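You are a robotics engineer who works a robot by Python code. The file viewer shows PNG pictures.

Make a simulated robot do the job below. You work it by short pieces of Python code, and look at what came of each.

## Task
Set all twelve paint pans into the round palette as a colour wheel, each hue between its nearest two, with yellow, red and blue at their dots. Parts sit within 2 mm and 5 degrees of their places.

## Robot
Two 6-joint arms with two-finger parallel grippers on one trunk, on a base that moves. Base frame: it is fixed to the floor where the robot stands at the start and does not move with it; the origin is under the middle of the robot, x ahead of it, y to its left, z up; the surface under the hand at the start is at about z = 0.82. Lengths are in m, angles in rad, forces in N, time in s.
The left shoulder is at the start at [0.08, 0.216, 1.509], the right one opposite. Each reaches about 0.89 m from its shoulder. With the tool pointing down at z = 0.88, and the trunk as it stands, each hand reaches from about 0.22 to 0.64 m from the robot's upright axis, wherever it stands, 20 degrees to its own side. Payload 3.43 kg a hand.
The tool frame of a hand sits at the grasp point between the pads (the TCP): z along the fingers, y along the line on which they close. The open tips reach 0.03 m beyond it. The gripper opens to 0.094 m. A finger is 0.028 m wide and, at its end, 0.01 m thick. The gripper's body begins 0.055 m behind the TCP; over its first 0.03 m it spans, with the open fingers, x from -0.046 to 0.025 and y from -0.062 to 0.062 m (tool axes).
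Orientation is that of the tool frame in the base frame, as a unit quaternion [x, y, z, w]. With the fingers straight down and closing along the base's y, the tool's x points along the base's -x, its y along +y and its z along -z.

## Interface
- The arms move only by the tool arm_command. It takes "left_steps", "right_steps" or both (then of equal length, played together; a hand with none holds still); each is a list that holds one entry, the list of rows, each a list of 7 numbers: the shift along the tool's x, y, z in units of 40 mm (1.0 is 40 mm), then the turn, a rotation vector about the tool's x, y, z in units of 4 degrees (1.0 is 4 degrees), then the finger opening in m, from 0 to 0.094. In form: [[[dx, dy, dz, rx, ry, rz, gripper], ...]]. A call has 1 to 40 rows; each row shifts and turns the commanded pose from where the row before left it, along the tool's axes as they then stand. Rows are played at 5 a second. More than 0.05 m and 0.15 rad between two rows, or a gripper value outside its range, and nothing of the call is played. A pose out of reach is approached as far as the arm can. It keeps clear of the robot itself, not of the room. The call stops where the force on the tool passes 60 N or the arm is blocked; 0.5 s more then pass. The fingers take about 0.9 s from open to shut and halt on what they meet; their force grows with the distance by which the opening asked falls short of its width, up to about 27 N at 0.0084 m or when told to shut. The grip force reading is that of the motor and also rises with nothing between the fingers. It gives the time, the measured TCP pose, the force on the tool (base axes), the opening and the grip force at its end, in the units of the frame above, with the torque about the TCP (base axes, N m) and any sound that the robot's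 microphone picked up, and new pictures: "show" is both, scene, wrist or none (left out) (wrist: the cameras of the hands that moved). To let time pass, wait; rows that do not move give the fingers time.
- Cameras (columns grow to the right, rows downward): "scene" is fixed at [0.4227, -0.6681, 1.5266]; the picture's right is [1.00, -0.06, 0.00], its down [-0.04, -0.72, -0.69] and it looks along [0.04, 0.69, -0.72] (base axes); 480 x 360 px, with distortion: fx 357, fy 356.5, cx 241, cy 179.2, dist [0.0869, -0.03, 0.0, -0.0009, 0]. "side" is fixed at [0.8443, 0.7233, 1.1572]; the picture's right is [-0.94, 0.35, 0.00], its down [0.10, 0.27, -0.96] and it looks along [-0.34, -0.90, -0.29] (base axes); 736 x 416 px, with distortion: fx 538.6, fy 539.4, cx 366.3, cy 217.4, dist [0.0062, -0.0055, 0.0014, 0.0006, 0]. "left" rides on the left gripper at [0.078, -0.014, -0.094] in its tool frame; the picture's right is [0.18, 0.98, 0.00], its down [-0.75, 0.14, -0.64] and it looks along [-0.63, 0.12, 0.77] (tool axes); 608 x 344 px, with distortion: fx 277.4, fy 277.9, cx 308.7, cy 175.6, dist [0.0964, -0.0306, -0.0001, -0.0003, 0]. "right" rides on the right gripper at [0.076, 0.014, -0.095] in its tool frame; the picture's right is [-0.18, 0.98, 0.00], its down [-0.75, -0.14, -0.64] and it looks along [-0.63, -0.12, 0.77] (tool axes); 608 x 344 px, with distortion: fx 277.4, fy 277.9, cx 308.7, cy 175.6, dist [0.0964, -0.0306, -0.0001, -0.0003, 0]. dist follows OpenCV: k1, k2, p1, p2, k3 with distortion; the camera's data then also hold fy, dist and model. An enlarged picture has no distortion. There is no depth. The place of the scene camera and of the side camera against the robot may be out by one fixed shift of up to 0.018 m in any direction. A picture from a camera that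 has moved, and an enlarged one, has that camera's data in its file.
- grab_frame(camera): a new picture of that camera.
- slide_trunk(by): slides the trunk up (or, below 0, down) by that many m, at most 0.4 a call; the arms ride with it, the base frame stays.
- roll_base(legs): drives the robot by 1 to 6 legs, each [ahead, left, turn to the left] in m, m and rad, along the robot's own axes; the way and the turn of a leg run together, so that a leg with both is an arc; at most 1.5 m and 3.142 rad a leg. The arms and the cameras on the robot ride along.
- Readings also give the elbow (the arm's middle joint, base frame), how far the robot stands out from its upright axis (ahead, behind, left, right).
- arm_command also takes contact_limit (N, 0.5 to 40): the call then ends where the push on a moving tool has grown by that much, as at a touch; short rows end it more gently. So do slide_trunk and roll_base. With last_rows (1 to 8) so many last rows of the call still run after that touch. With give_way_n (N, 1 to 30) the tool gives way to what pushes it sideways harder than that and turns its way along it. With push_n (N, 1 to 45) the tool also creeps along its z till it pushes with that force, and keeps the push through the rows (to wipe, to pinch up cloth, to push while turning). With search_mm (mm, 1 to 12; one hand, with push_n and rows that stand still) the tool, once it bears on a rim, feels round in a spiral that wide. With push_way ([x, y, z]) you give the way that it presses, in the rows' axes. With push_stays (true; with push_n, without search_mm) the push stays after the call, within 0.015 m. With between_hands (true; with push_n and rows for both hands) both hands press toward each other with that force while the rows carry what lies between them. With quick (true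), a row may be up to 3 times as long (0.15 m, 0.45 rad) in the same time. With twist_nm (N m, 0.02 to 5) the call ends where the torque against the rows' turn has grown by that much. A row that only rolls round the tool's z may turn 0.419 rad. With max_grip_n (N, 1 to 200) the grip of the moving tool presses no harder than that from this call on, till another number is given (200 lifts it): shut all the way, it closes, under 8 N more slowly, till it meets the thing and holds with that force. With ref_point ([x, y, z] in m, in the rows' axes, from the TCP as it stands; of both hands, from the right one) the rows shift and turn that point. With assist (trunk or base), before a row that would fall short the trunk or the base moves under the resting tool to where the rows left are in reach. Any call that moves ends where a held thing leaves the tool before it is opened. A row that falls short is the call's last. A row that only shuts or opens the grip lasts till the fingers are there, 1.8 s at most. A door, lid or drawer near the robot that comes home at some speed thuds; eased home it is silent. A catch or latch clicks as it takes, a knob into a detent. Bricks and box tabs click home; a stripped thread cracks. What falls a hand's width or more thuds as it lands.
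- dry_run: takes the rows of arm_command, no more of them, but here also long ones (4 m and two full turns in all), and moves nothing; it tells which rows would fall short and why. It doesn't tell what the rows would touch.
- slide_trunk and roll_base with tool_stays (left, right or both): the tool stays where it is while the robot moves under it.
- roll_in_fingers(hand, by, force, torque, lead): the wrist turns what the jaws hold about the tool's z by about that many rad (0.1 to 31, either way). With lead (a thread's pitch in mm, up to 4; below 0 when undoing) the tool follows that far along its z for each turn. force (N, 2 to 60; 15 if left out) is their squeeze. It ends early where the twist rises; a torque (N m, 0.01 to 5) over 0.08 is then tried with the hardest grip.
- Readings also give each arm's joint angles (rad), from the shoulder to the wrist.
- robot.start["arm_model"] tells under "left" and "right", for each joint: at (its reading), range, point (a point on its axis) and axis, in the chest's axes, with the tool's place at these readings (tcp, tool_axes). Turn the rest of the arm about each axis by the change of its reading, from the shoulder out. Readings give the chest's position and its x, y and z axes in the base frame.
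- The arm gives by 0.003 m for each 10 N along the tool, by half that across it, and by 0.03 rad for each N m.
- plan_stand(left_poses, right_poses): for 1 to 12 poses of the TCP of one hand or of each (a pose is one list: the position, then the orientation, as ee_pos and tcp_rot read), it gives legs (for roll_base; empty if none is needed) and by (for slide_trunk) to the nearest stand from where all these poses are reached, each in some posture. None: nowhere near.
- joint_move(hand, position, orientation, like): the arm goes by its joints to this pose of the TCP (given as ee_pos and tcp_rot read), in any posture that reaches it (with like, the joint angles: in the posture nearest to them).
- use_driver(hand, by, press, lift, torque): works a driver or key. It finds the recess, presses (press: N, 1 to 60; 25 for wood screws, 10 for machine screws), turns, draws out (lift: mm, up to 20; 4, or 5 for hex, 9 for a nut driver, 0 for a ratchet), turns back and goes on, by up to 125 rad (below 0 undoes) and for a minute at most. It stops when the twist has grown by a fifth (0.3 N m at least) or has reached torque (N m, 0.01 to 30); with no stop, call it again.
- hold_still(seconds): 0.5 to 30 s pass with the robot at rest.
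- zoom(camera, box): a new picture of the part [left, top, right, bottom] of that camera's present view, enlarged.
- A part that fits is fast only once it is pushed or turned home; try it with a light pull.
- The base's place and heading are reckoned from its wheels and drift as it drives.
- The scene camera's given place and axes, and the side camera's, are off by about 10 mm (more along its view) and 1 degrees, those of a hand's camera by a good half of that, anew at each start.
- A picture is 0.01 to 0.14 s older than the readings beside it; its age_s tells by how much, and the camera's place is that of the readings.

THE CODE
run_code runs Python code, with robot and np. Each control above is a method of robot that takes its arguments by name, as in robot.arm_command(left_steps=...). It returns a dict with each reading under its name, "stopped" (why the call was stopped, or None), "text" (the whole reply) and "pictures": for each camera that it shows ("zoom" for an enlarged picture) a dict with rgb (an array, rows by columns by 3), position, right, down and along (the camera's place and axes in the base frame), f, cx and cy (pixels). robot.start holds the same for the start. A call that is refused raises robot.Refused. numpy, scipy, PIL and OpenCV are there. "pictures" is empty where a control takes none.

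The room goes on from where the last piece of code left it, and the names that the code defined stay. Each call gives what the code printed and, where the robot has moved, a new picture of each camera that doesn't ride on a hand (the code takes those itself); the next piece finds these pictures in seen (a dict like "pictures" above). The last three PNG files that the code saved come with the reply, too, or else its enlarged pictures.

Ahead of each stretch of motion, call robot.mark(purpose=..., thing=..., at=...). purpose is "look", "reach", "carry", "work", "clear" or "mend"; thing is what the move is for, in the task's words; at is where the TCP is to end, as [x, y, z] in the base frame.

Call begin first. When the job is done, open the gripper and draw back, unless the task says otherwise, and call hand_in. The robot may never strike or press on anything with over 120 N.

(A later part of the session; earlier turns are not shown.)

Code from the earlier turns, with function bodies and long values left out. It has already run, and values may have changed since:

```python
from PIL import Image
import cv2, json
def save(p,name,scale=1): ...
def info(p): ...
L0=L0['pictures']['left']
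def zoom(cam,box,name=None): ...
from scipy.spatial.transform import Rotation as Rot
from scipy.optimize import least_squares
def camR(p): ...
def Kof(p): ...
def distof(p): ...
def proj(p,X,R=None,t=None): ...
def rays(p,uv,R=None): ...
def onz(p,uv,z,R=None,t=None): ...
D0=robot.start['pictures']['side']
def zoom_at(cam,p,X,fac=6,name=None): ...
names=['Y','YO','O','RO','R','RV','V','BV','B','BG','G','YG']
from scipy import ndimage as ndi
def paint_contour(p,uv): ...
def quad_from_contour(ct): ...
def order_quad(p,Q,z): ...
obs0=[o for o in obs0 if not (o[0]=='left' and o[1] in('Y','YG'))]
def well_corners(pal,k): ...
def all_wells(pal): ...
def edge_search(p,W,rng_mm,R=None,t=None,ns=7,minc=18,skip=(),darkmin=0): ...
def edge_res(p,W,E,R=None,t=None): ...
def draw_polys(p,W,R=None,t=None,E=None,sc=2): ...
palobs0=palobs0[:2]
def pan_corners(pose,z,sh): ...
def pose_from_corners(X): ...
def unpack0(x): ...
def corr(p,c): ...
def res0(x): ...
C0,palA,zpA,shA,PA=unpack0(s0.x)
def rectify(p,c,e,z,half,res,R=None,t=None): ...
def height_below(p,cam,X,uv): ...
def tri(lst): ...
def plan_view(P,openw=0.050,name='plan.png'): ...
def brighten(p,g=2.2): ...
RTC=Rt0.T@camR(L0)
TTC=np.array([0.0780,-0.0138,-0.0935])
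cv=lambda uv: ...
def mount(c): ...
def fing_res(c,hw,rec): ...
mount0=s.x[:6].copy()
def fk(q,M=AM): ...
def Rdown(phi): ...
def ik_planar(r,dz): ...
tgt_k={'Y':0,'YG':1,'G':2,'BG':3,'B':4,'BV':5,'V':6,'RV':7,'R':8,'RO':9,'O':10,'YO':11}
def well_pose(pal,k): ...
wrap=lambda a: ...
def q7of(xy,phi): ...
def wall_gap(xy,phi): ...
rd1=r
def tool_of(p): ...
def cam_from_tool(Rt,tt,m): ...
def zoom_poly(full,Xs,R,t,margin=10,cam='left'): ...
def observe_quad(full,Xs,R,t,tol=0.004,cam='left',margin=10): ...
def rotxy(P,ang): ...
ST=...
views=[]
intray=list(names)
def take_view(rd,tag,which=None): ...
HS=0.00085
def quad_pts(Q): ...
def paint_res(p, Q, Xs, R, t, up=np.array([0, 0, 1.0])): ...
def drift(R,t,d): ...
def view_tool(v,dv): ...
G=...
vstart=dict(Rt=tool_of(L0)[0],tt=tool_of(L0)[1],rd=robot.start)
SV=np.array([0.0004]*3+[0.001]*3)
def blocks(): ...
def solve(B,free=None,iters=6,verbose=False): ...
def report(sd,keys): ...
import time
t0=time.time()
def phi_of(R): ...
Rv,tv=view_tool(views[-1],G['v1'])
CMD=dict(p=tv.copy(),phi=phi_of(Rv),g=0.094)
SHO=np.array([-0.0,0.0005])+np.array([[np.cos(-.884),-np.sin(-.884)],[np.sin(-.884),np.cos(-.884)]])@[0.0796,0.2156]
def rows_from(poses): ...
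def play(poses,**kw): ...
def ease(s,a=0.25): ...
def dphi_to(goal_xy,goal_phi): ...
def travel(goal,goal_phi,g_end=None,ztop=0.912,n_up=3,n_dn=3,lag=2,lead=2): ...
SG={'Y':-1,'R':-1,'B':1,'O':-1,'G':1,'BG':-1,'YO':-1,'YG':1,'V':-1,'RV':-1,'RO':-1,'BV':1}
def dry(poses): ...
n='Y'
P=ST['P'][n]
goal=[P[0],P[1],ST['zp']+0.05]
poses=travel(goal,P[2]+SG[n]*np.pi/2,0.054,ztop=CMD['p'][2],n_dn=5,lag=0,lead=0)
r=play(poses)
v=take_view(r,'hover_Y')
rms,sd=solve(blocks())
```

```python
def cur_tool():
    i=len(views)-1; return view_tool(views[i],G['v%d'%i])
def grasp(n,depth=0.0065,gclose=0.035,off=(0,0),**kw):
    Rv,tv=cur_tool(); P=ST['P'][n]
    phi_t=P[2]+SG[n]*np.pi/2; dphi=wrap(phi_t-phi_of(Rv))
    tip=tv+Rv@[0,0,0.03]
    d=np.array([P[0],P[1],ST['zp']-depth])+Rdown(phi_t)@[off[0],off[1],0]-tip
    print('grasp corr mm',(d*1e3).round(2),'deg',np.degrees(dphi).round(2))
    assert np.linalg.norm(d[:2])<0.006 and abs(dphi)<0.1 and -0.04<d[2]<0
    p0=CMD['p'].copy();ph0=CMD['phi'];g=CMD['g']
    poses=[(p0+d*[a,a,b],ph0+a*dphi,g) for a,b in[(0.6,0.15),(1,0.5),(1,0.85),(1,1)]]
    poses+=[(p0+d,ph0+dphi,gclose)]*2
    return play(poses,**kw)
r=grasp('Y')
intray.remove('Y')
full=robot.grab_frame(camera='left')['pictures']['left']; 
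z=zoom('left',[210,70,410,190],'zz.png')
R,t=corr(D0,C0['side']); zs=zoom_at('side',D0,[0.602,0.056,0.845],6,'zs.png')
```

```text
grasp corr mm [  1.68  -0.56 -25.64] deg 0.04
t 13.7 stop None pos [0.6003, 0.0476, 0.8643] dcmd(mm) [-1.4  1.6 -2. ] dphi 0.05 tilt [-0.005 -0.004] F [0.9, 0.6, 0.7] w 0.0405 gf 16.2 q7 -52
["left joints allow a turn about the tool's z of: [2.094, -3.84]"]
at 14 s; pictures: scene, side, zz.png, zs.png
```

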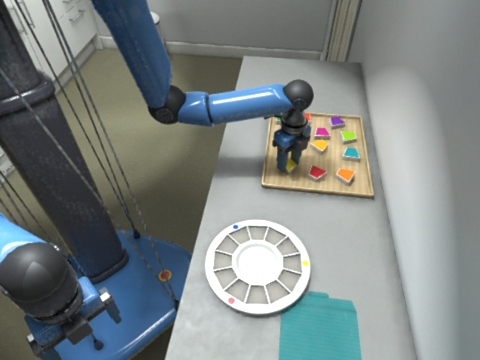

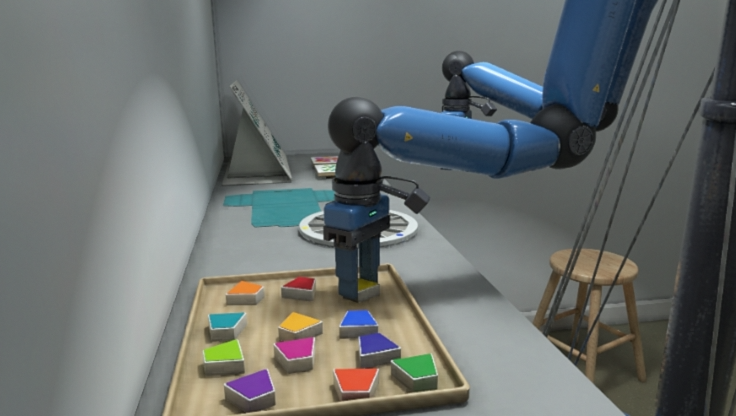

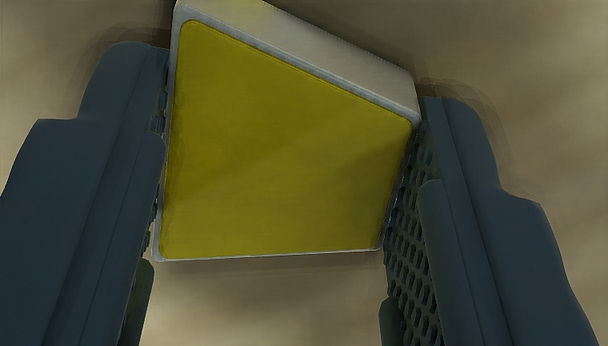

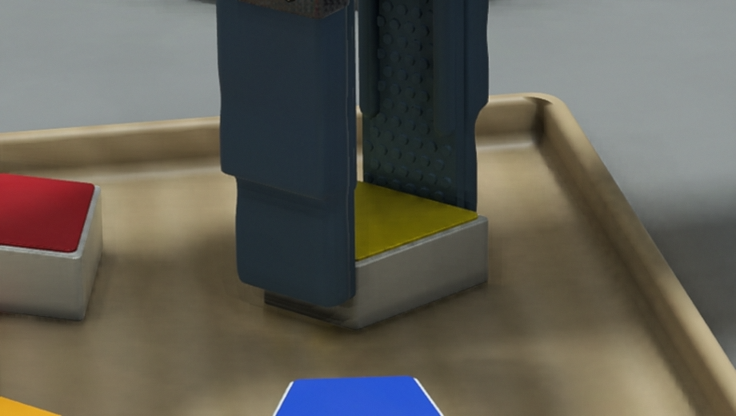

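```python
def held_corners(h,sg,sh=None):
    # h: x,y,z (tool frame, of the body's top), yaw, tilt x, tilt y ; outer side toward sg*y
    C=pan_corners([0,0,0],0,ST['sh'] if sh is None else sh)
    B=np.array([[0,sg,0],[sg,0,0],[0,0,-1.]]).T
    R=Rot.from_rotvec([h[4],h[5],h[3]]).as_matrix()@B
    return C@R.T+h[:3],R
def measure_held(full,n,free_tilt=False,obs=None):
    R,t=mount(ST['m']); h=np.array([0,0,0.0235,0,0,0.])
    o=obs or observe_quad(dict(full),held_corners(h,SG[n])[0]*[1,-1,-1],np.diag([1,-1,-1.])@R,t*[1,-1,-1],margin=14)
    if o is None: return None,None
    p,Q=o
    def f(x):
        X,Rp=held_corners(x,SG[n]); return np.r_[paint_res(p,Q,X,R,t,Rp[:,2])/0.4,x[4:]/(0.05 if free_tilt else 0.003)]
    s=least_squares(f,h,x_scale=1e-3); 
    print('held',n,'xyz mm',(s.x[:3]*1e3).round(2),'yaw,tilt deg',np.degrees(s.x[3:]).round(2),'res',np.abs(s.fun[:8]).max().round(2))
    return s.x,o
v=take_view(r,'grasp_Y'); print(list(v['pans']),v['tt'].round(4))
h,o=measure_held(v['full'],'Y'); h2,_=measure_held(v['full'],'Y',True,o)
rms,sd=solve(blocks()); print(rms); report(sd,['m','zp','sh','v2','v3'])
print(view_tool(views[3],G['v3'])[1]-view_tool(views[2],G['v2'])[1])
```

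```text
[] [0.5996 0.0465 0.8635]
held Y xyz mm [ 0.06 -0.19 22.7 ] yaw,tilt deg [ 0.22 -0.05  0.02] res 0.76
held Y xyz mm [ 0.05 -0.19 22.73] yaw,tilt deg [ 0.17 -0.25  0.02] res 0.92
0.3614503384590471
m [-8.35  3.54 -2.73  1.33 -4.99 -2.13] +- [0.45 0.24 0.79 0.9  1.14 1.65]
zp [841.37] +- [1.19]
sh [38.31 25.08] +- [0.11 0.08]
v2 [-0.12  0.18  0.01  1.02 -0.52 -0.35] +- [0.32 0.35 0.32 0.92 0.9  0.89]
v3 [0. 0. 0. 0. 0. 0.] +- [0.4 0.4 0.4 1.  1.  1. ]
[ 0.00090505  0.00014518 -0.02660235]
at 14 s; pictures: 107_zoom.png, 108_zoom.png, 109_zoom.png
```

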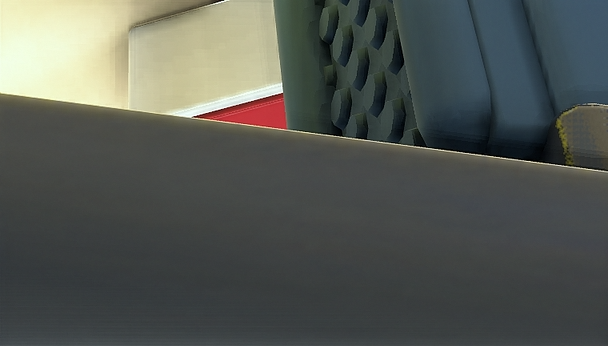

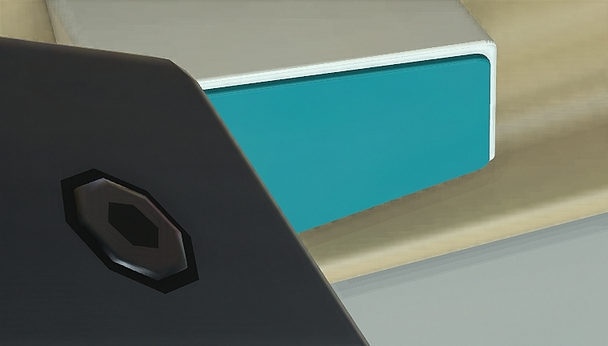

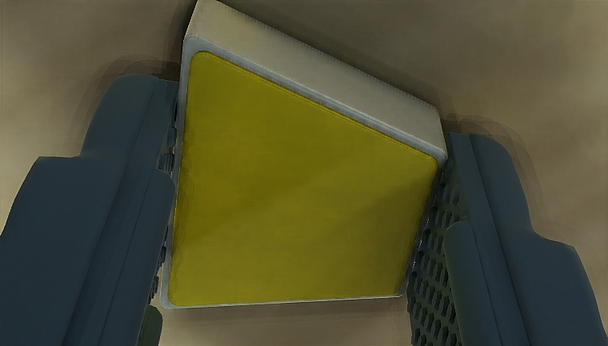

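```python
PANH=0.016
def carry(n,h,gap=0.008,ztop=0.915):
    w=well_pose(ST['pal'],tgt_k[n]); phi=w[2]+SG[n]*np.pi/2+h[3]
    xy=w[:2]-(Rdown(phi)@[h[0],h[1],0])[:2]
    z=ST['pal'][3]+gap+PANH+h[2]
    poses=travel([xy[0],xy[1],z],phi,ztop=ztop,n_up=4,n_dn=4,lag=2,lead=2)
    assert len(poses)<=40,len(poses)
    dry(poses)
    robot.mark(purpose='carry',thing=LONG[n]+' paint pan',at=[float(xy[0]),float(xy[1]),float(z-gap-0.0073)])
    return play(poses)
LONG={'Y':'yellow','YO':'yellow-orange','O':'orange','RO':'red-orange','R':'red','RV':'red-violet','V':'violet','BV':'blue-violet','B':'blue','BG':'blue-green','G':'green','YG':'yellow-green'}
r=carry('Y',h,gap=0.009)
v=take_view(r,'over_Y',which=[]); h,o=measure_held(v['full'],'Y')
R,t=cam_from_tool(v['Rt'],v['tt'],ST['m'])
Image.fromarray(draw_polys(v['full'],all_wells(ST['pal']),R,t)).save('L.png')
```

```text
dry: 27 every row is in reach
t 19.4 stop None pos [0.5637, -0.269, 0.8784] dcmd(mm) [ 0.9 -0.6 -1.8] dphi -0.07 tilt [-0.004 -0.001] F [0.0, -0.5, -0.4] w 0.0404 gf 16.5 q7 130
["left joints allow a turn about the tool's z of: [5.236, -0.698]"]
held Y xyz mm [ 0.08 -0.13 22.61] yaw,tilt deg [ 0.12 -0.08  0.05] res 0.93
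at 19 s; pictures: scene, side, L.png
```

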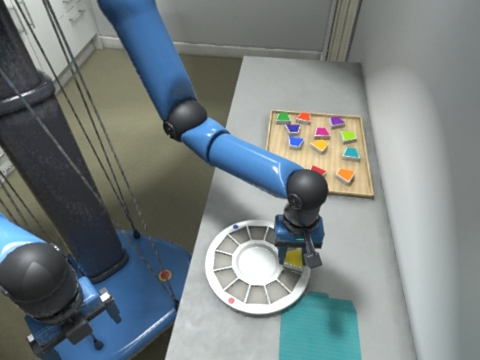

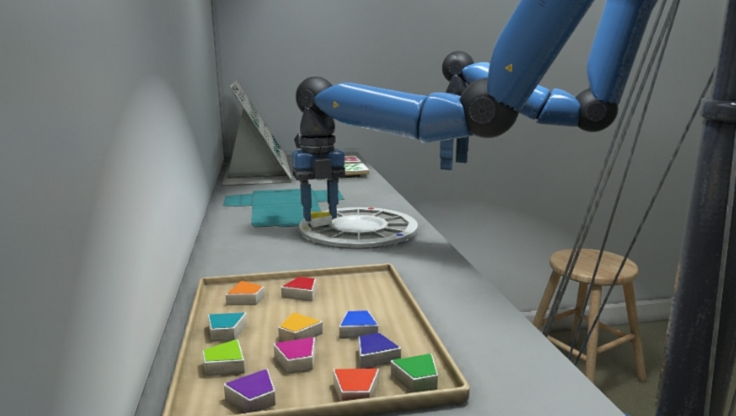

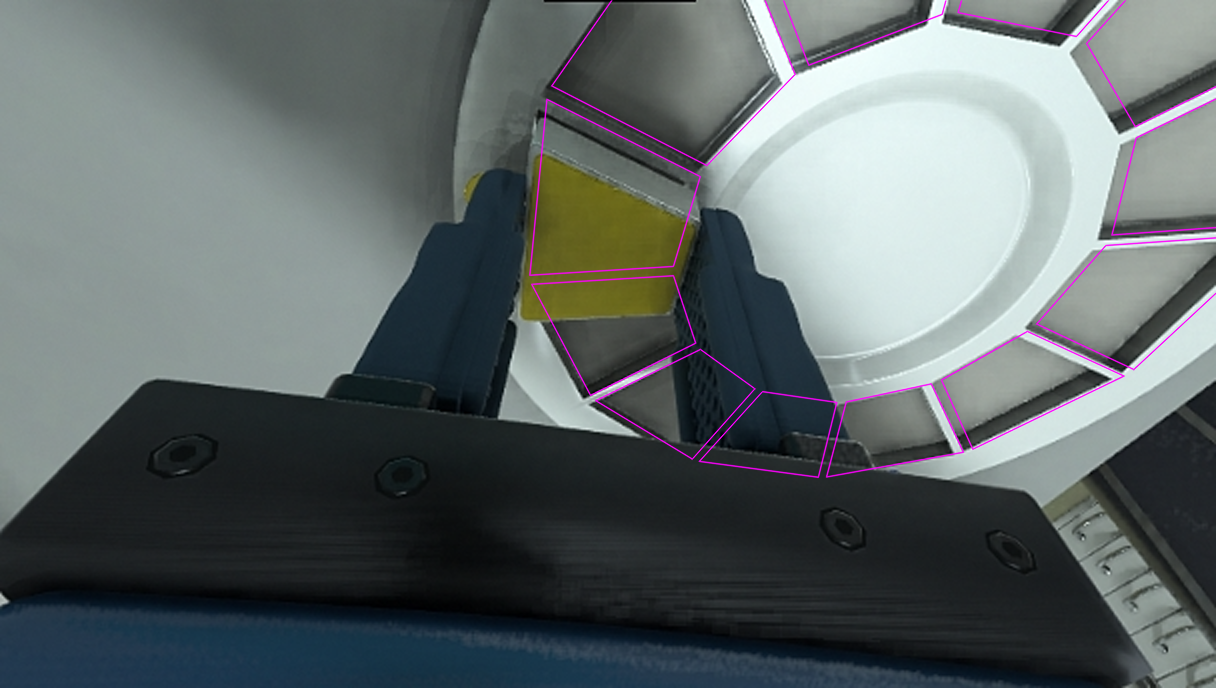

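```python
BODY=np.array([[-50,330],[0,288],[20,262],[70,184],[150,190],[520,240],[578,330],[660,400],[-50,400]],np.float32)
placed={}
def occluders(Rt,tt,w,held=None):
    O=[]
    for s in(1,-1):
        O.append(np.array([[x,s*y,z] for x in(-.0155,.0155) for y,z in[(w/2-.001,.031),(w/2+.012,.031),(w/2+.018,.005),(w/2+.020,-.05),(w/2-.003,-.05),(w/2-.003,.004)]])@Rt.T+tt)
    if held is not None:
        n,h=held; X,Rp=held_corners(h,SG[n],ST['sh']+[0.0045,0.0035]); O.append(np.vstack([X+Rp[:,2]*0.0015,X-Rp[:,2]*0.017])@Rt.T+tt)
    for n in placed:
        X=pan_corners(G['S_'+n],G['zs'][0]+0.0015,ST['sh']+[0.004,0.003]); O.append(np.vstack([X,X-[0,0,0.010]]))
    return O
def visible(full,X,R,t,O,mg=1.5):
    Xc=(X-t)@R; ok=(Xc[:,2]>0.02)&(abs(Xc[:,:2]/Xc[:,2:])<1.3).all(1)
    U=proj(full,X,R,t); ok&=(U[:,0]>4)&(U[:,0]<603)&(U[:,1]>4)
    nrm=Xc[:,:2]/Xc[:,2:]*277
    hulls=[]
    for o in O:
        oc=(o-t)@R
        if (oc[:,2]>0.005).all(): hulls.append(cv2.convexHull((oc[:,:2]/oc[:,2:]*277).astype(np.float32)))
    for i in np.where(ok)[0]:
        if cv2.pointPolygonTest(BODY,tuple(map(float,U[i])),True)>-mg or any(cv2.pointPolygonTest(hh,tuple(map(float,nrm[i])),True)>-mg for hh in hulls): ok[i]=False
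    return ok
def edge_samples(W,ks,ns=9):
    S=[]
    for k in ks:
        for i in range(4):
            A,B=W[k,i],W[k,(i+1)%4]; tt=(B-A)/np.linalg.norm(B-A)
            for s in np.linspace(0.12,0.88,ns): S.append((k,i,*(A+s*(B-A)),*tt))
    return np.array(S)
def edge_find(p,S,rng_mm,R,t):
    im=np.asarray(p['rgb']).astype(np.float32); g=cv2.GaussianBlur(im.mean(2),(0,0),0.7); H,Wd=g.shape; out=[]
    X=S[:,2:5]; TT=S[:,5:8]; NI=np.c_[-TT[:,1],TT[:,0],0*TT[:,0]]
    U0,U1,U2=proj(p,X,R,t),proj(p,X+1e-3*TT,R,t),proj(p,X+1e-3*NI,R,t)
    for s,u0,u1,u2 in zip(S,U0,U1,U2):
        ti=(u1-u0)/np.linalg.norm(u1-u0); n=np.array([-ti[1],ti[0]]); sc=n@(u2-u0)
        if sc<0: n=-n; sc=-sc
        r=max(rng_mm*sc,1.5); ss=np.arange(-r-1.5,r+1.51,0.25); pts=u0+ss[:,None]*n
        if pts.min()<3 or pts[:,0].max()>Wd-4 or pts[:,1].max()>H-4: continue
        v=np.mean([ndi.map_coordinates(g,[(pts+o*ti)[:,1],(pts+o*ti)[:,0]],order=1) for o in(-2,-1,0,1,2)],0)
        d=v[:-8]-v[8:]; sm=ss[4:-4]; j=int(np.argmax(d))
        if j<2 or j>len(d)-3 or d[j]<10 or d[j]<0.12*v[j]: continue
        lo=max(0,j-5); w=np.clip(d[lo:j+6]-0.6*d[j],0,None); sj=(w*sm[lo:j+6]).sum()/w.sum()
        out.append((s[0],s[1],*(u0+sj*n)))
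    return np.array(out).reshape(-1,4)
def observe_palette(v,held=None,coarse=(1.5,1.0),show='L.png'):
    full=v['full']; Rt,tt=view_tool(v,np.zeros(6)); W=all_wells(ST['pal']); w=v['rd']['left_grip_width']
    ks=[k for k in range(12) if k not in [tgt_k[n] for n in placed]]
    dv=np.zeros(6); S=edge_samples(W,ks) if ks else None
    cam=lambda dv:cam_from_tool(*view_tool(v,dv),ST['m'])
    R,t=cam(dv); v['seated']={}
    for n in placed:
        X=pan_corners(G['S_'+n],G['zs'][0],ST['sh'])
        if visible(full,X,R,t,occluders(Rt,tt,w,held)[:2+(held is not None)],0).all():
            o=observe_quad(full,X,R,t)
            if o: v['seated'][n]=o
    def fit(obs,dv,pr):
        f=lambda x:np.concatenate([edge_res(p,W,E,*cam(x))*sc for p,E,sc in obs if len(E)]+[x/pr]+[paint_res(p,Q,pan_corners(G['S_'+n],G['zs'][0],ST['sh']),*cam(x))*(0.5 if placed[n] else 0.1) for n,(p,Q) in v['seated'].items()])
        return least_squares(f,dv,loss='cauchy',f_scale=1.5,x_scale=1e-3).x
    v['wells']=[]; Eall=None
    if ks:
        for rng in coarse:
            R,t=cam(dv); Sv=S[visible(full,S[:,2:5],R,t,occluders(*view_tool(v,dv),w,held),3)]
            if len(Sv)==0: break
            E=edge_find(full,Sv,rng,R,t); dv=fit([(full,E,1.0)],dv,np.array([0.003]*3+[0.006]*3))
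        R,t=cam(dv); Sv=S[visible(full,S[:,2:5],R,t,occluders(*view_tool(v,dv),w,held),2)]; U=proj(full,Sv[:,2:5],R,t) if len(Sv) else np.zeros((0,2))
        for x0 in range(0,608,152):
            for y0 in range(0,258,86):
                sel=(U[:,0]>=x0)&(U[:,0]<x0+152)&(U[:,1]>=y0)&(U[:,1]<y0+86)
                if sel.sum()<3: continue
                p=zoom('left',[max(0,x0-8),max(0,y0-6),min(608,x0+160),y0+92]); E=edge_find(p,Sv[sel],0.7,R,t)
                if len(E): v['wells'].append((p,E))
        if v['wells']:
            dv=fit([(p,E,1.0) for p,E in v['wells']],dv,np.array([0.003]*3+[0.006]*3)); R,t=cam(dv)
            v['wells']=[(p,E[abs(edge_res(p,W,E,R,t))<2.5]) for p,E in v['wells']]; v['wells']=[(p,E) for p,E in v['wells'] if len(E)]
            rr=np.concatenate([edge_res(p,W,E,R,t) for p,E in v['wells']]); print('well edges',len(rr),'of',len(Sv),'rms',rr.std().round(2),end=' ')
            Eall=np.vstack([np.c_[E[:,:2],proj(full,onz(p,E[:,2:],ST['pal'][3],R,t),R,t)] for p,E in v['wells']])
    print('seated seen',list(v['seated']),'dv',(dv*1e3).round(2))
    R,t=cam(dv)
    if show: Image.fromarray(draw_polys(full,W[ks] if ks else [],R,t,Eall)).save(show)
    return dv
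dv=observe_palette(v,('Y',h),coarse=(4,3,2,1.5,1.0))
```

```text
well edges 180 of 183 rms 0.34 seated seen [] dv [-2.03 -2.15  0.46  3.6   2.94 -2.29]
at 19 s; pictures: L.png
```

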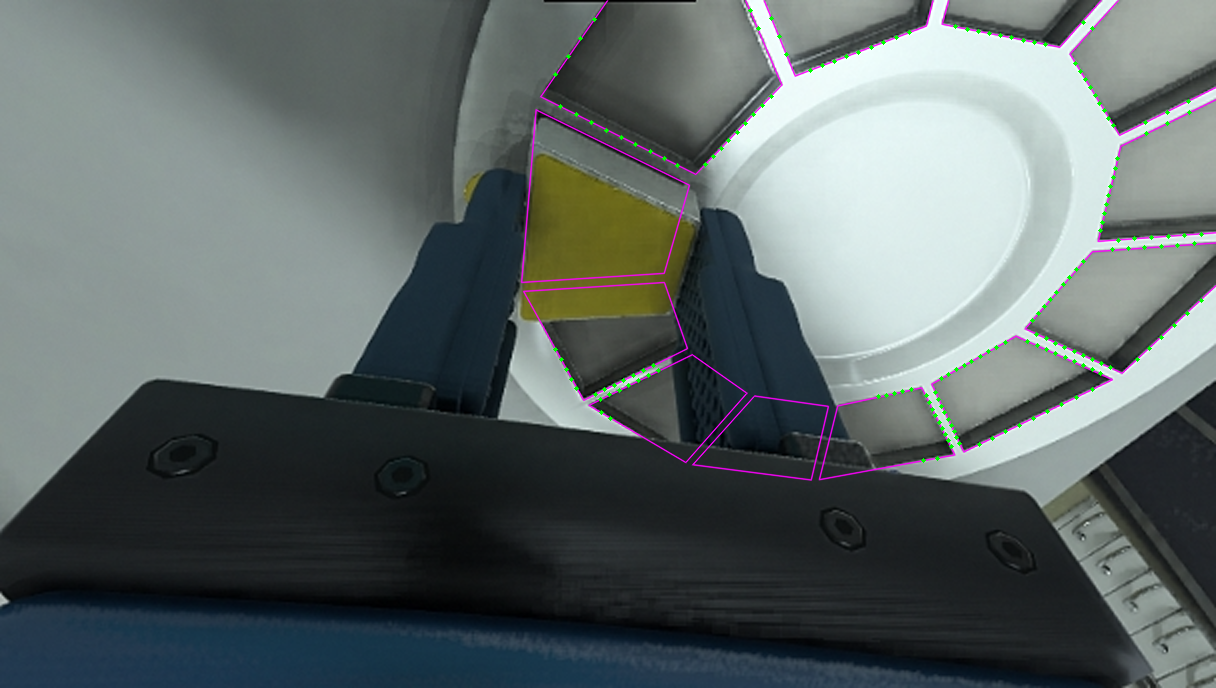

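```python
rms,sd=solve(blocks()); print(rms); report(sd,['m','zp','sh','pal','v4'])
def offset_to_well(n,h):
    Rv,tv=cur_tool(); X,Rp=held_corners(h,SG[n]); Rw=Rv@Rp
    top=tv+Rv@h[:3]; bot=top-Rw[:,2]*PANH; w=well_pose(ST['pal'],tgt_k[n]); a=np.arctan2(Rw[1,0],Rw[0,0])
    d=w[:2]-bot[:2]; da=wrap(w[2]-a); gap=bot[2]-ST['pal'][3]
    print('to well mm',(d*1e3).round(2),'(tool',(Rv[:2,:2].T@d*1e3).round(2),') deg',np.degrees(da).round(2),'gap',(gap*1e3).round(2),'pan tilt mrad',(Rw[:2,2]*1e3).round(1))
    return d,da,gap
h,o=measure_held(v['full'],'Y',obs=o); d,da,gap=offset_to_well('Y',h)
def check_img(n,h,name='chk.png'):
    Rv,tv=cur_tool(); R,t=cam_from_tool(Rv,tv,ST['m']); p=zoom('left',[240,35,380,175])
    X,Rp=held_corners(h,SG[n],ST['sh']+[0.0024,0.00184]); Xw=X@Rv.T+tv; Bw=(X-Rp[:,2]*PANH)@Rv.T+tv
    pp=dict(p); pp['rgb']=brighten(p,1.5)
    im=draw_polys(pp,[Xw,Bw,well_corners(ST['pal'],tgt_k[n])],R,t,sc=3)
    Image.fromarray(im[:,450:1400]).save(name)
check_img('Y',h)
```

```text
0.3664433678879051
m [-8.07  3.13 -2.93 -0.01 -6.04 -5.22] +- [0.36 0.19 0.63 0.69 0.82 1.23]
zp [842.14] +- [0.6]
sh [38.22 25.03] +- [0.05 0.04]
pal [ 485.75 -259.96  -90.23  833.24   58.11  100.12    1.53] +- [0.38 0.44 1.27 0.6  0.08 0.14 0.02]
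v4 [-0.44 -0.2   0.44  1.45  1.71 -0.6 ] +- [0.36 0.39 0.27 0.79 0.72 0.76]
held Y xyz mm [ 0.43 -0.19 22.03] yaw,tilt deg [-0.04 -0.1   0.04] res 1.0
to well mm [0.98 2.14] (tool [-2.23 -0.77] ) deg 0.17 gap 8.62 pan tilt mrad [5.4 0.5]
at 19 s; pictures: chk.png
```

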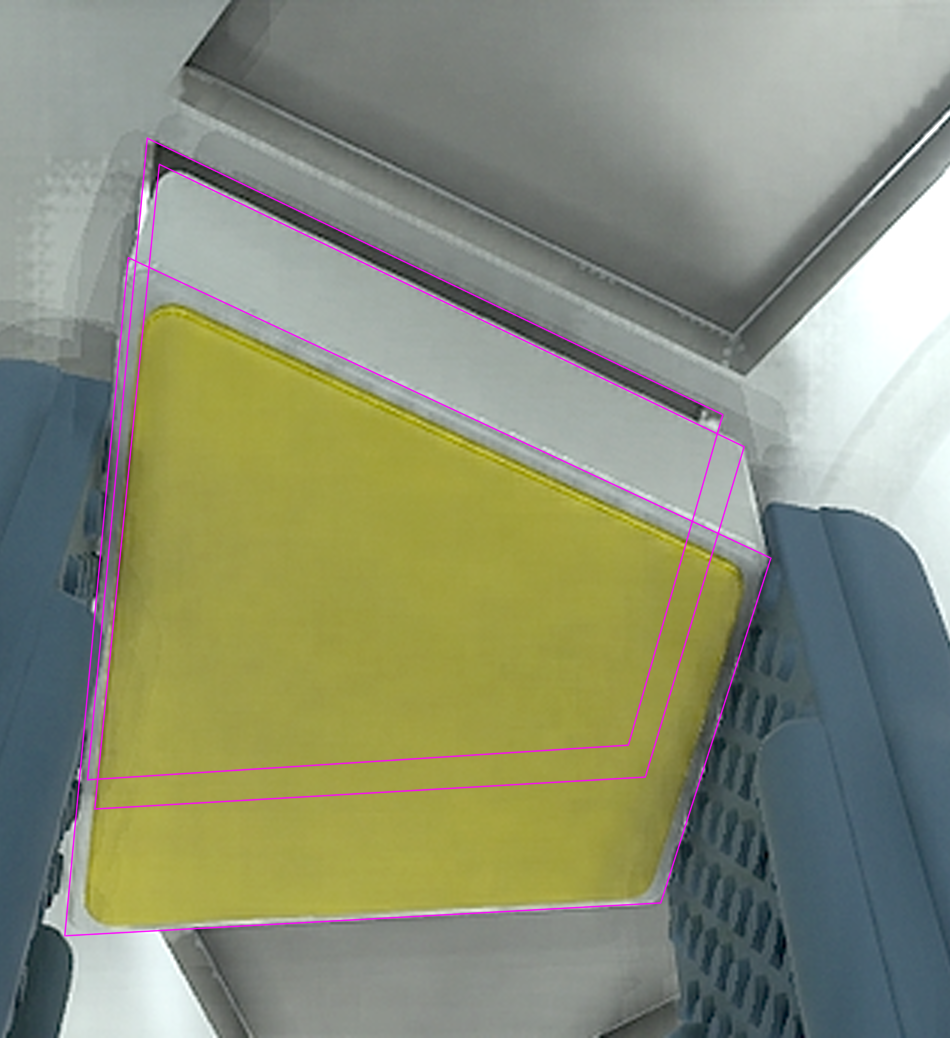

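```python
WELLD=0.0072
def insert(n,h,d,da,gap,extra=0.0):
    p0=CMD['p'].copy();ph0=CMD['phi'];g=CMD['g']; T=gap+WELLD+extra
    zs=[0.25*(gap-0.002),0.6*(gap-0.002),gap-0.002,gap+0.0005,gap+0.003,gap+0.0055,T]
    ss=[0.7,1,1,1,1,1,1]
    poses=[(p0+[d[0]*s,d[1]*s,-z],ph0+da*s,g) for s,z in zip(ss,zs)]
    return play(poses,contact_limit=5)
r=insert('Y',h,d,da,gap)
v=take_view(r,'in_Y',which=[]); h,o=measure_held(v['full'],'Y'); dv=observe_palette(v,('Y',h),coarse=(2,1.5,1.0))
rms,sd=solve(blocks()); h,o=measure_held(v['full'],'Y',obs=o); offset_to_well('Y',h); check_img('Y',h)
zs=zoom_at('side',D0,[0.57,-0.245,0.84],6); save(zs,'zs.png')
```

```text
t 21.6 stop stopped in row 7 (left hand): the force on the tool changed by as much as was asked; the commanded pose now lies on the row's line, as far along as the tool got pos [0.5644, -0.2669, 0.8669] dcmd(mm) [ 0.7 -0.7  2.5] dphi -0.08 tilt [ 0.004 -0.007] F [-0.6, -1.6, 1.2] w 0.0404 gf 16.2 q7 129
["left joints allow a turn about the tool's z of: [5.236, -0.698]", "stopped in row 7 (left hand): the force on the tool changed by as much as was asked; the commanded pose now lies on the row's line, as far along as the tool got"]
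held Y xyz mm [ 0.38 -0.19 22.11] yaw,tilt deg [-0.05 -0.11  0.02] res 1.05
well edges 151 of 153 rms 0.1 seated seen [] dv [ 0.08 -0.15 -1.03  2.83  0.21 -2.33]
held Y xyz mm [ 0.41 -0.19 22.07] yaw,tilt deg [-0.03 -0.1   0.01] res 1.04
to well mm [-0.07  0.18] (tool [-0.17  0.08] ) deg -0.08 gap -5.1 pan tilt mrad [-1.5  4.6]
at 22 s; pictures: scene, side, L.png, chk.png, zs.png
```

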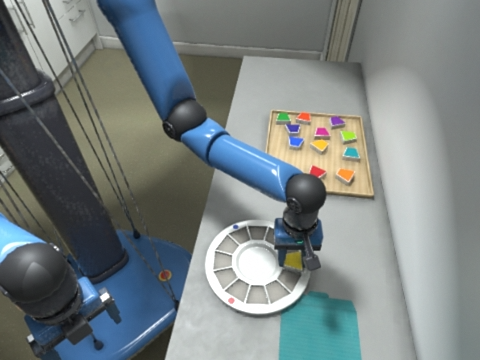

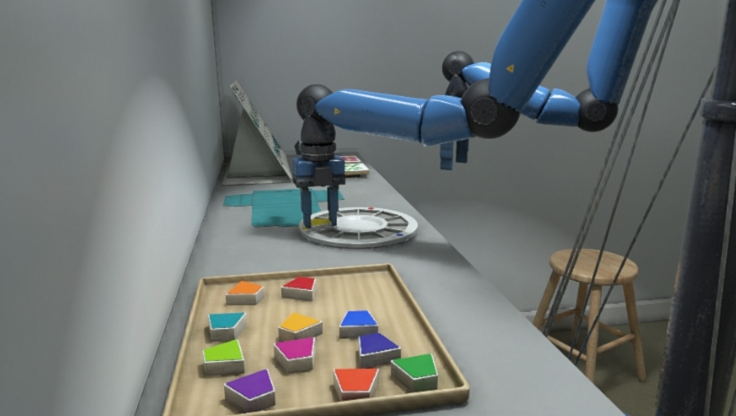

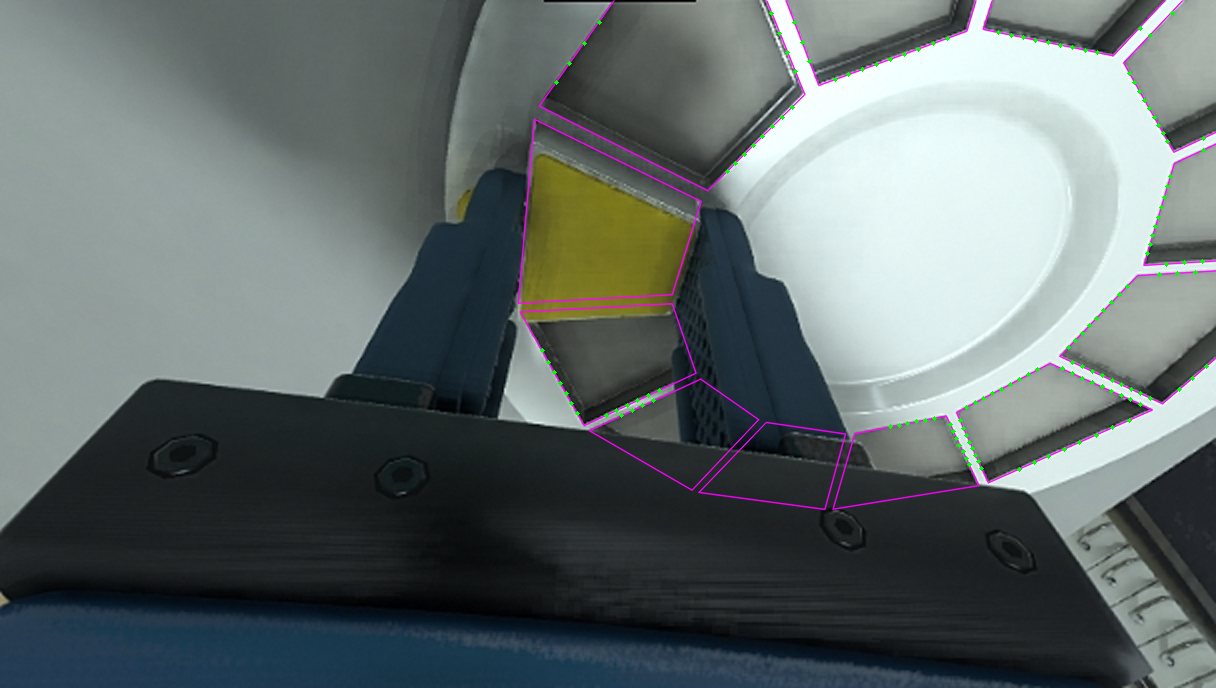

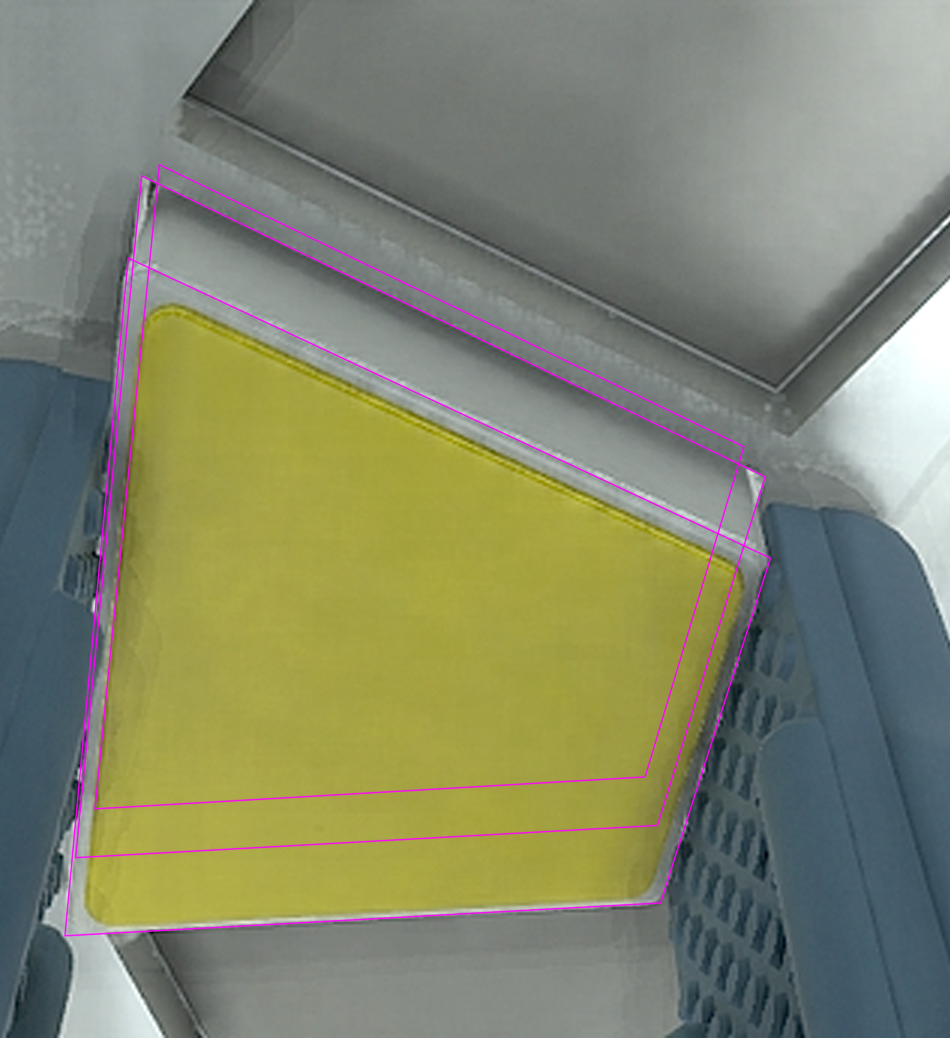

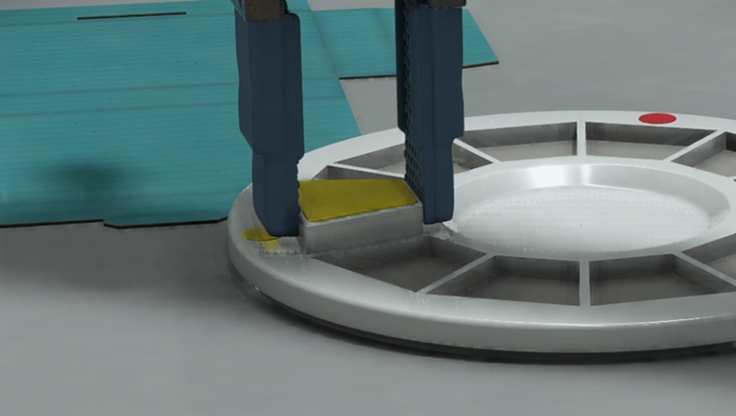

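```python
print(r['text'])
Rv,tv=cur_tool(); R,t=cam_from_tool(Rv,tv,ST['m'])
ims=[]
for k in (1,2,5):
    Wk=well_corners(ST['pal'],k)
    U=proj(v['full'],Wk,R,t); c=U[:2].mean(0) if k!=5 else U.mean(0)
    box=[int(max(0,min(c[0]-55,498))),int(max(0,c[1]-35)),int(min(608,max(c[0]+55,110))),int(max(70,c[1]+35))]
    p=zoom('left',box); pp=dict(p); pp['rgb']=brighten(p,1.3)
    im=cv2.resize(pp['rgb'],None,fx=1.5,fy=1.5,interpolation=cv2.INTER_CUBIC)
    for dz,col in((0,(255,0,255)),(0.005,(0,255,0)),(0.007,(255,0,0))):
        for i in range(4):
            for s in np.linspace(0,1,12):
                u=(proj(p,Wk[i]+s*(Wk[(i+1)%4]-Wk[i])-[0,0,dz],R,t)[0]+.5)*1.5-.5
                cv2.circle(im,(int(round(u[0])),int(round(u[1]))),1,col,-1)
    ims.append(im)
Image.fromarray(np.vstack(ims)).save('dep.png')
```

```text
clock: 21.6
left_ee_pos: [0.5644, -0.2669, 0.8669]
left_tcp_rot: [-0.675, 0.738, -0.004, -0.001]
left_wrist_force: [-0.6, -1.6, 1.2]
left_ft_torque: [-0.06, -0.03, -0.09]
left_grip_width: 0.0404
left_finger_force: 16.2
left_joint angles: [0.108, 0.37, 0.0, 1.309, 0.003, -1.672, 2.26]
left_elbow: [0.3352, -0.0431, 1.0735]
right_ee_pos: [0.168, -0.4296, 0.9243]
right_tcp_rot: [0.428, 0.904, 0.001, 0.001]
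right_wrist_force: [-0.2, 0.9, 0.0]
right_ft_torque: [0.0, -0.01, 0.05]
right_grip_width: 0.0939
right_finger_force: 0.2
right_joint angles: [-0.202, 0.061, 0.0, 1.915, 0.0, -1.976, 0.204]
right_elbow: [-0.0688, -0.2372, 1.0406]
left joints allow a turn about the tool's z of: [5.236, -0.698]
trunk travel left (down, up): [-0.73, 0.11]
robot x, y, heading: [-0.0022, 0.0013, -0.885]
stands out: [0.655, 0.408, 0.346, 0.347]
chest position: [-0.0007, -0.0006, 1.3984]
chest axes: [[0.6342, -0.7732, -0.0003], [0.7732, 0.6342, 0.0003], [-0.0001, -0.0004, 1.0]]
stopped in row 7 (left hand): the force on the tool changed by as much as was asked; the commanded pose now lies on the row's line, as far along as the tool got
at 22 s; pictures: dep.png
```

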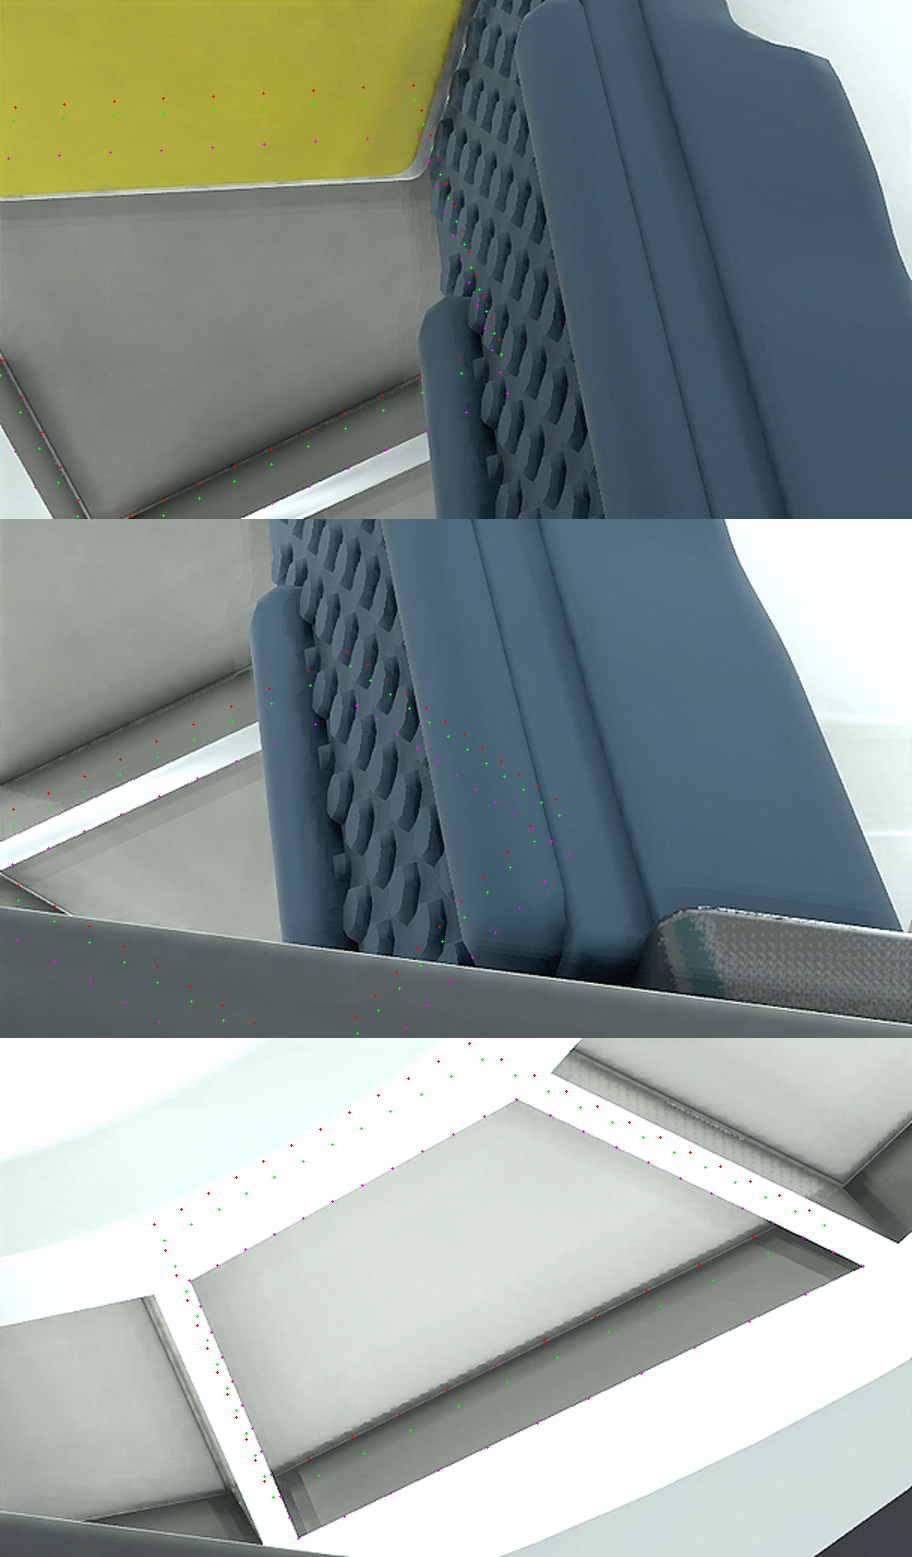

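```python
def reanchor():
    Rv,tv=cur_tool(); CMD['p']=tv.copy(); CMD['phi']=CMD['phi']+wrap(phi_of(Rv)-CMD['phi'])
reanchor()
robot.mark(purpose='clear',thing='yellow paint pan',at=[float(x) for x in CMD['p']+[0,0,0.04]])
r=play([(CMD['p'],CMD['phi'],0.050)])
v=take_view(r,'rel_Y',which=[]); h,o=measure_held(v['full'],'Y'); dv=observe_palette(v,('Y',h),coarse=(2,1.5,1.0))
rms,sd=solve(blocks()); h,o=measure_held(v['full'],'Y',obs=o); offset_to_well('Y',h); h2,_=measure_held(v['full'],'Y',True,o)
zs=zoom_at('side',D0,[0.57,-0.245,0.84],6); save(zs,'zs.png')
```

```text
t 22.5 stop None pos [0.5643, -0.2657, 0.8658] dcmd(mm) [-0.   0.9 -0.7] dphi 0.16 tilt [0.003 0.003] F [0.1, -0.1, 0.6] w 0.0505 gf 0.1 q7 130
["left joints allow a turn about the tool's z of: [5.236, -0.698]"]
held Y xyz mm [ 2.    0.   21.62] yaw,tilt deg [ 0.05 -0.03  0.05] res 0.37
well edges 150 of 152 rms 0.09 seated seen [] dv [ 0.45  0.63 -0.15 -1.21 -0.04 -2.33]
held Y xyz mm [1.960e+00 1.000e-02 2.168e+01] yaw,tilt deg [ 0.08 -0.03  0.06] res 0.38
to well mm [-0.09  0.07] (tool [-0.06  0.09] ) deg 0.03 gap -5.36 pan tilt mrad [-2.1 -3.6]
held Y xyz mm [1.980e+00 1.000e-02 2.164e+01] yaw,tilt deg [ 0.07 -0.07  0.16] res 0.08
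at 22 s; pictures: scene, side, L.png, zs.png
```

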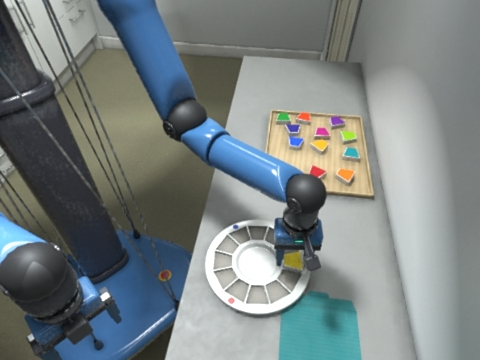

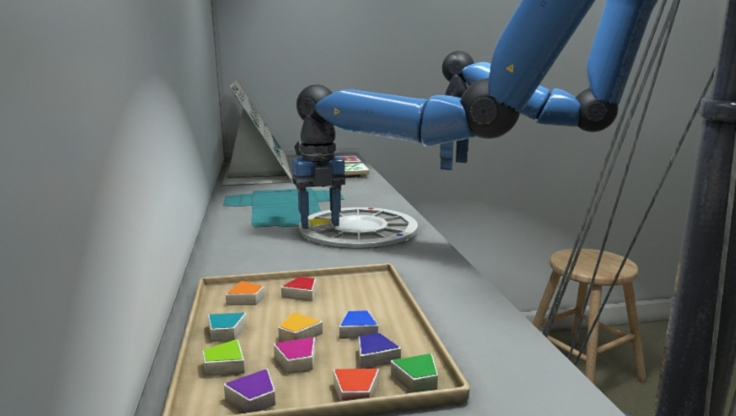

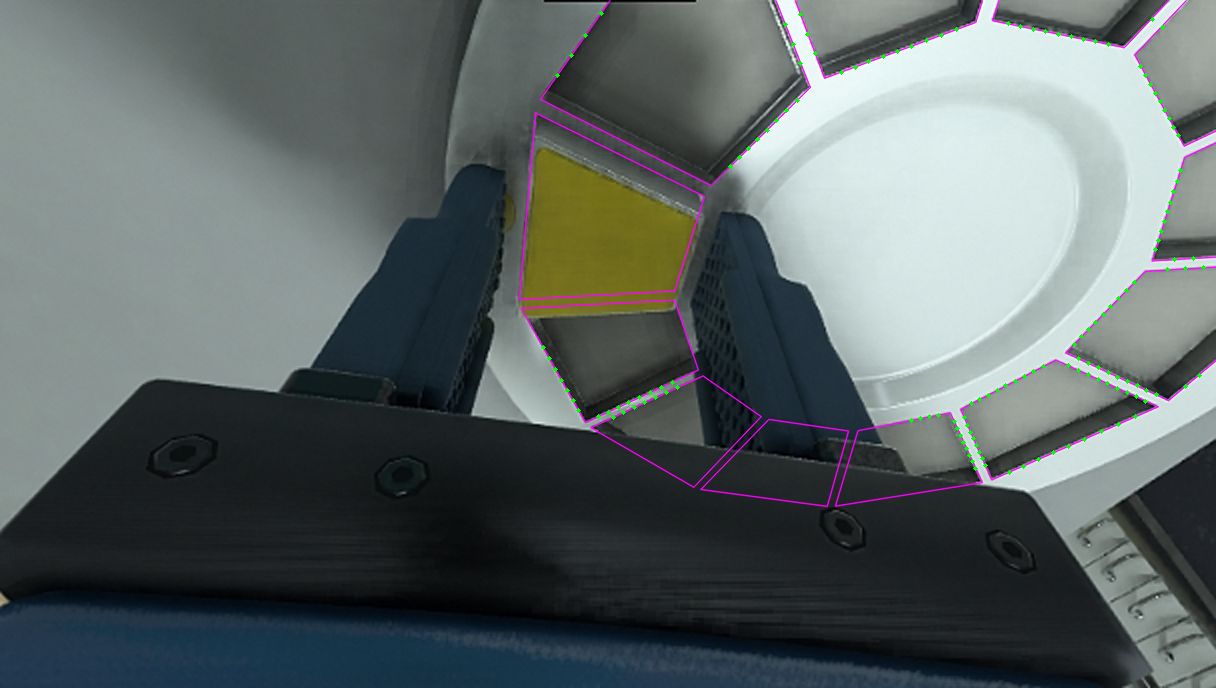

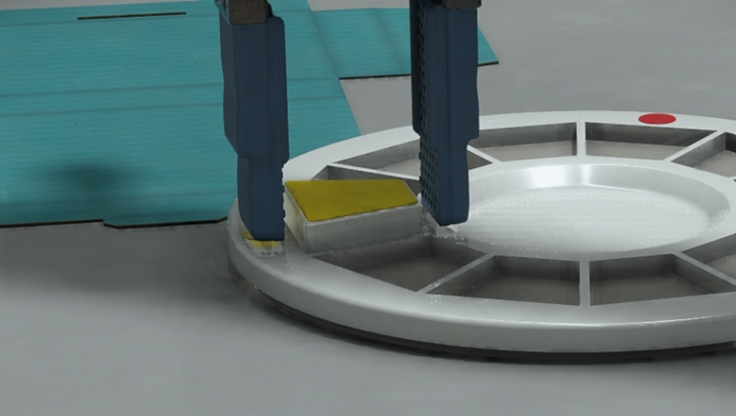

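```python
def world_cam(p,cam): return drift(*corr(p,G['c_'+cam]),G['dr'])
ims=[]
for n in ('YG','RV','O'):
    R,t=world_cam(D0,'side'); P=ST['P'][n]; uv=proj(D0,[P[0],P[1],0.834],R,t)[0]
    p=zoom('side',[int(uv[0]-40),int(uv[1]-22),int(uv[0]+40),int(uv[1]+24)]); R,t=world_cam(p,'side')
    im=cv2.resize(brighten(p,1.3),None,fx=1.5,fy=1.5,interpolation=cv2.INTER_CUBIC)
    Wk=pan_corners(P,ST['zp'],ST['sh']+[0.0024,0.00184])
    for dz,col in((0,(255,0,255)),(0.016,(0,255,0)),(0.018,(255,0,0))):
        for i in range(4):
            for s in np.linspace(0,1,8):
                u=(proj(p,Wk[i]+s*(Wk[(i+1)%4]-Wk[i])-[0,0,dz],R,t)[0]+.5)*1.5-.5
                cv2.circle(im,(int(round(u[0])),int(round(u[1]))),2,col,-1)
    ims.append(im)
Image.fromarray(np.vstack(ims)).save('dep.png')
# tray floor level by plane sweep between two hand-camera views
def sweep(i,j,c,half=0.03):
    out=[]
    for z in np.arange(0.820,0.8305,0.001):
        A=[]
        for k in(i,j):
            R,t=cam_from_tool(*view_tool(views[k],G['v%d'%k]),ST['m']); g=rectify(views[k]['full'],c,[1,0],z,half,0.0005,R,t).astype(np.float32).mean(2)
            g=np.log(g+5); g=cv2.GaussianBlur(g,(0,0),1.5)-cv2.GaussianBlur(g,(0,0),6); A.append(g[10:-10,10:-10].ravel())
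        out.append((round(z,4),round(float(np.corrcoef(*A)[0,1]),3)))
    return out
print(ST['zp'],ST['pal'][3]); print(sweep(0,1,[0.575,0.125],0.025)); print(sweep(0,1,[0.565,0.2],0.02))
```

```text
0.842323484544271 0.8334734284270404
[(np.float64(0.82), -0.002), (np.float64(0.821), -0.001), (np.float64(0.822), -0.001), (np.float64(0.823), -0.001), (np.float64(0.824), -0.001), (np.float64(0.825), -0.001), (np.float64(0.826), -0.001), (np.float64(0.827), -0.001), (np.float64(0.828), -0.001), (np.float64(0.829), -0.001), (np.float64(0.83), -0.001)]
[(np.float64(0.82), 0.217), (np.float64(0.821), 0.228), (np.float64(0.822), 0.237), (np.float64(0.823), 0.247), (np.float64(0.824), 0.257), (np.float64(0.825), 0.268), (np.float64(0.826), 0.275), (np.float64(0.827), 0.284), (np.float64(0.828), 0.291), (np.float64(0.829), 0.299), (np.float64(0.83), 0.306)]
at 22 s; pictures: dep.png
```

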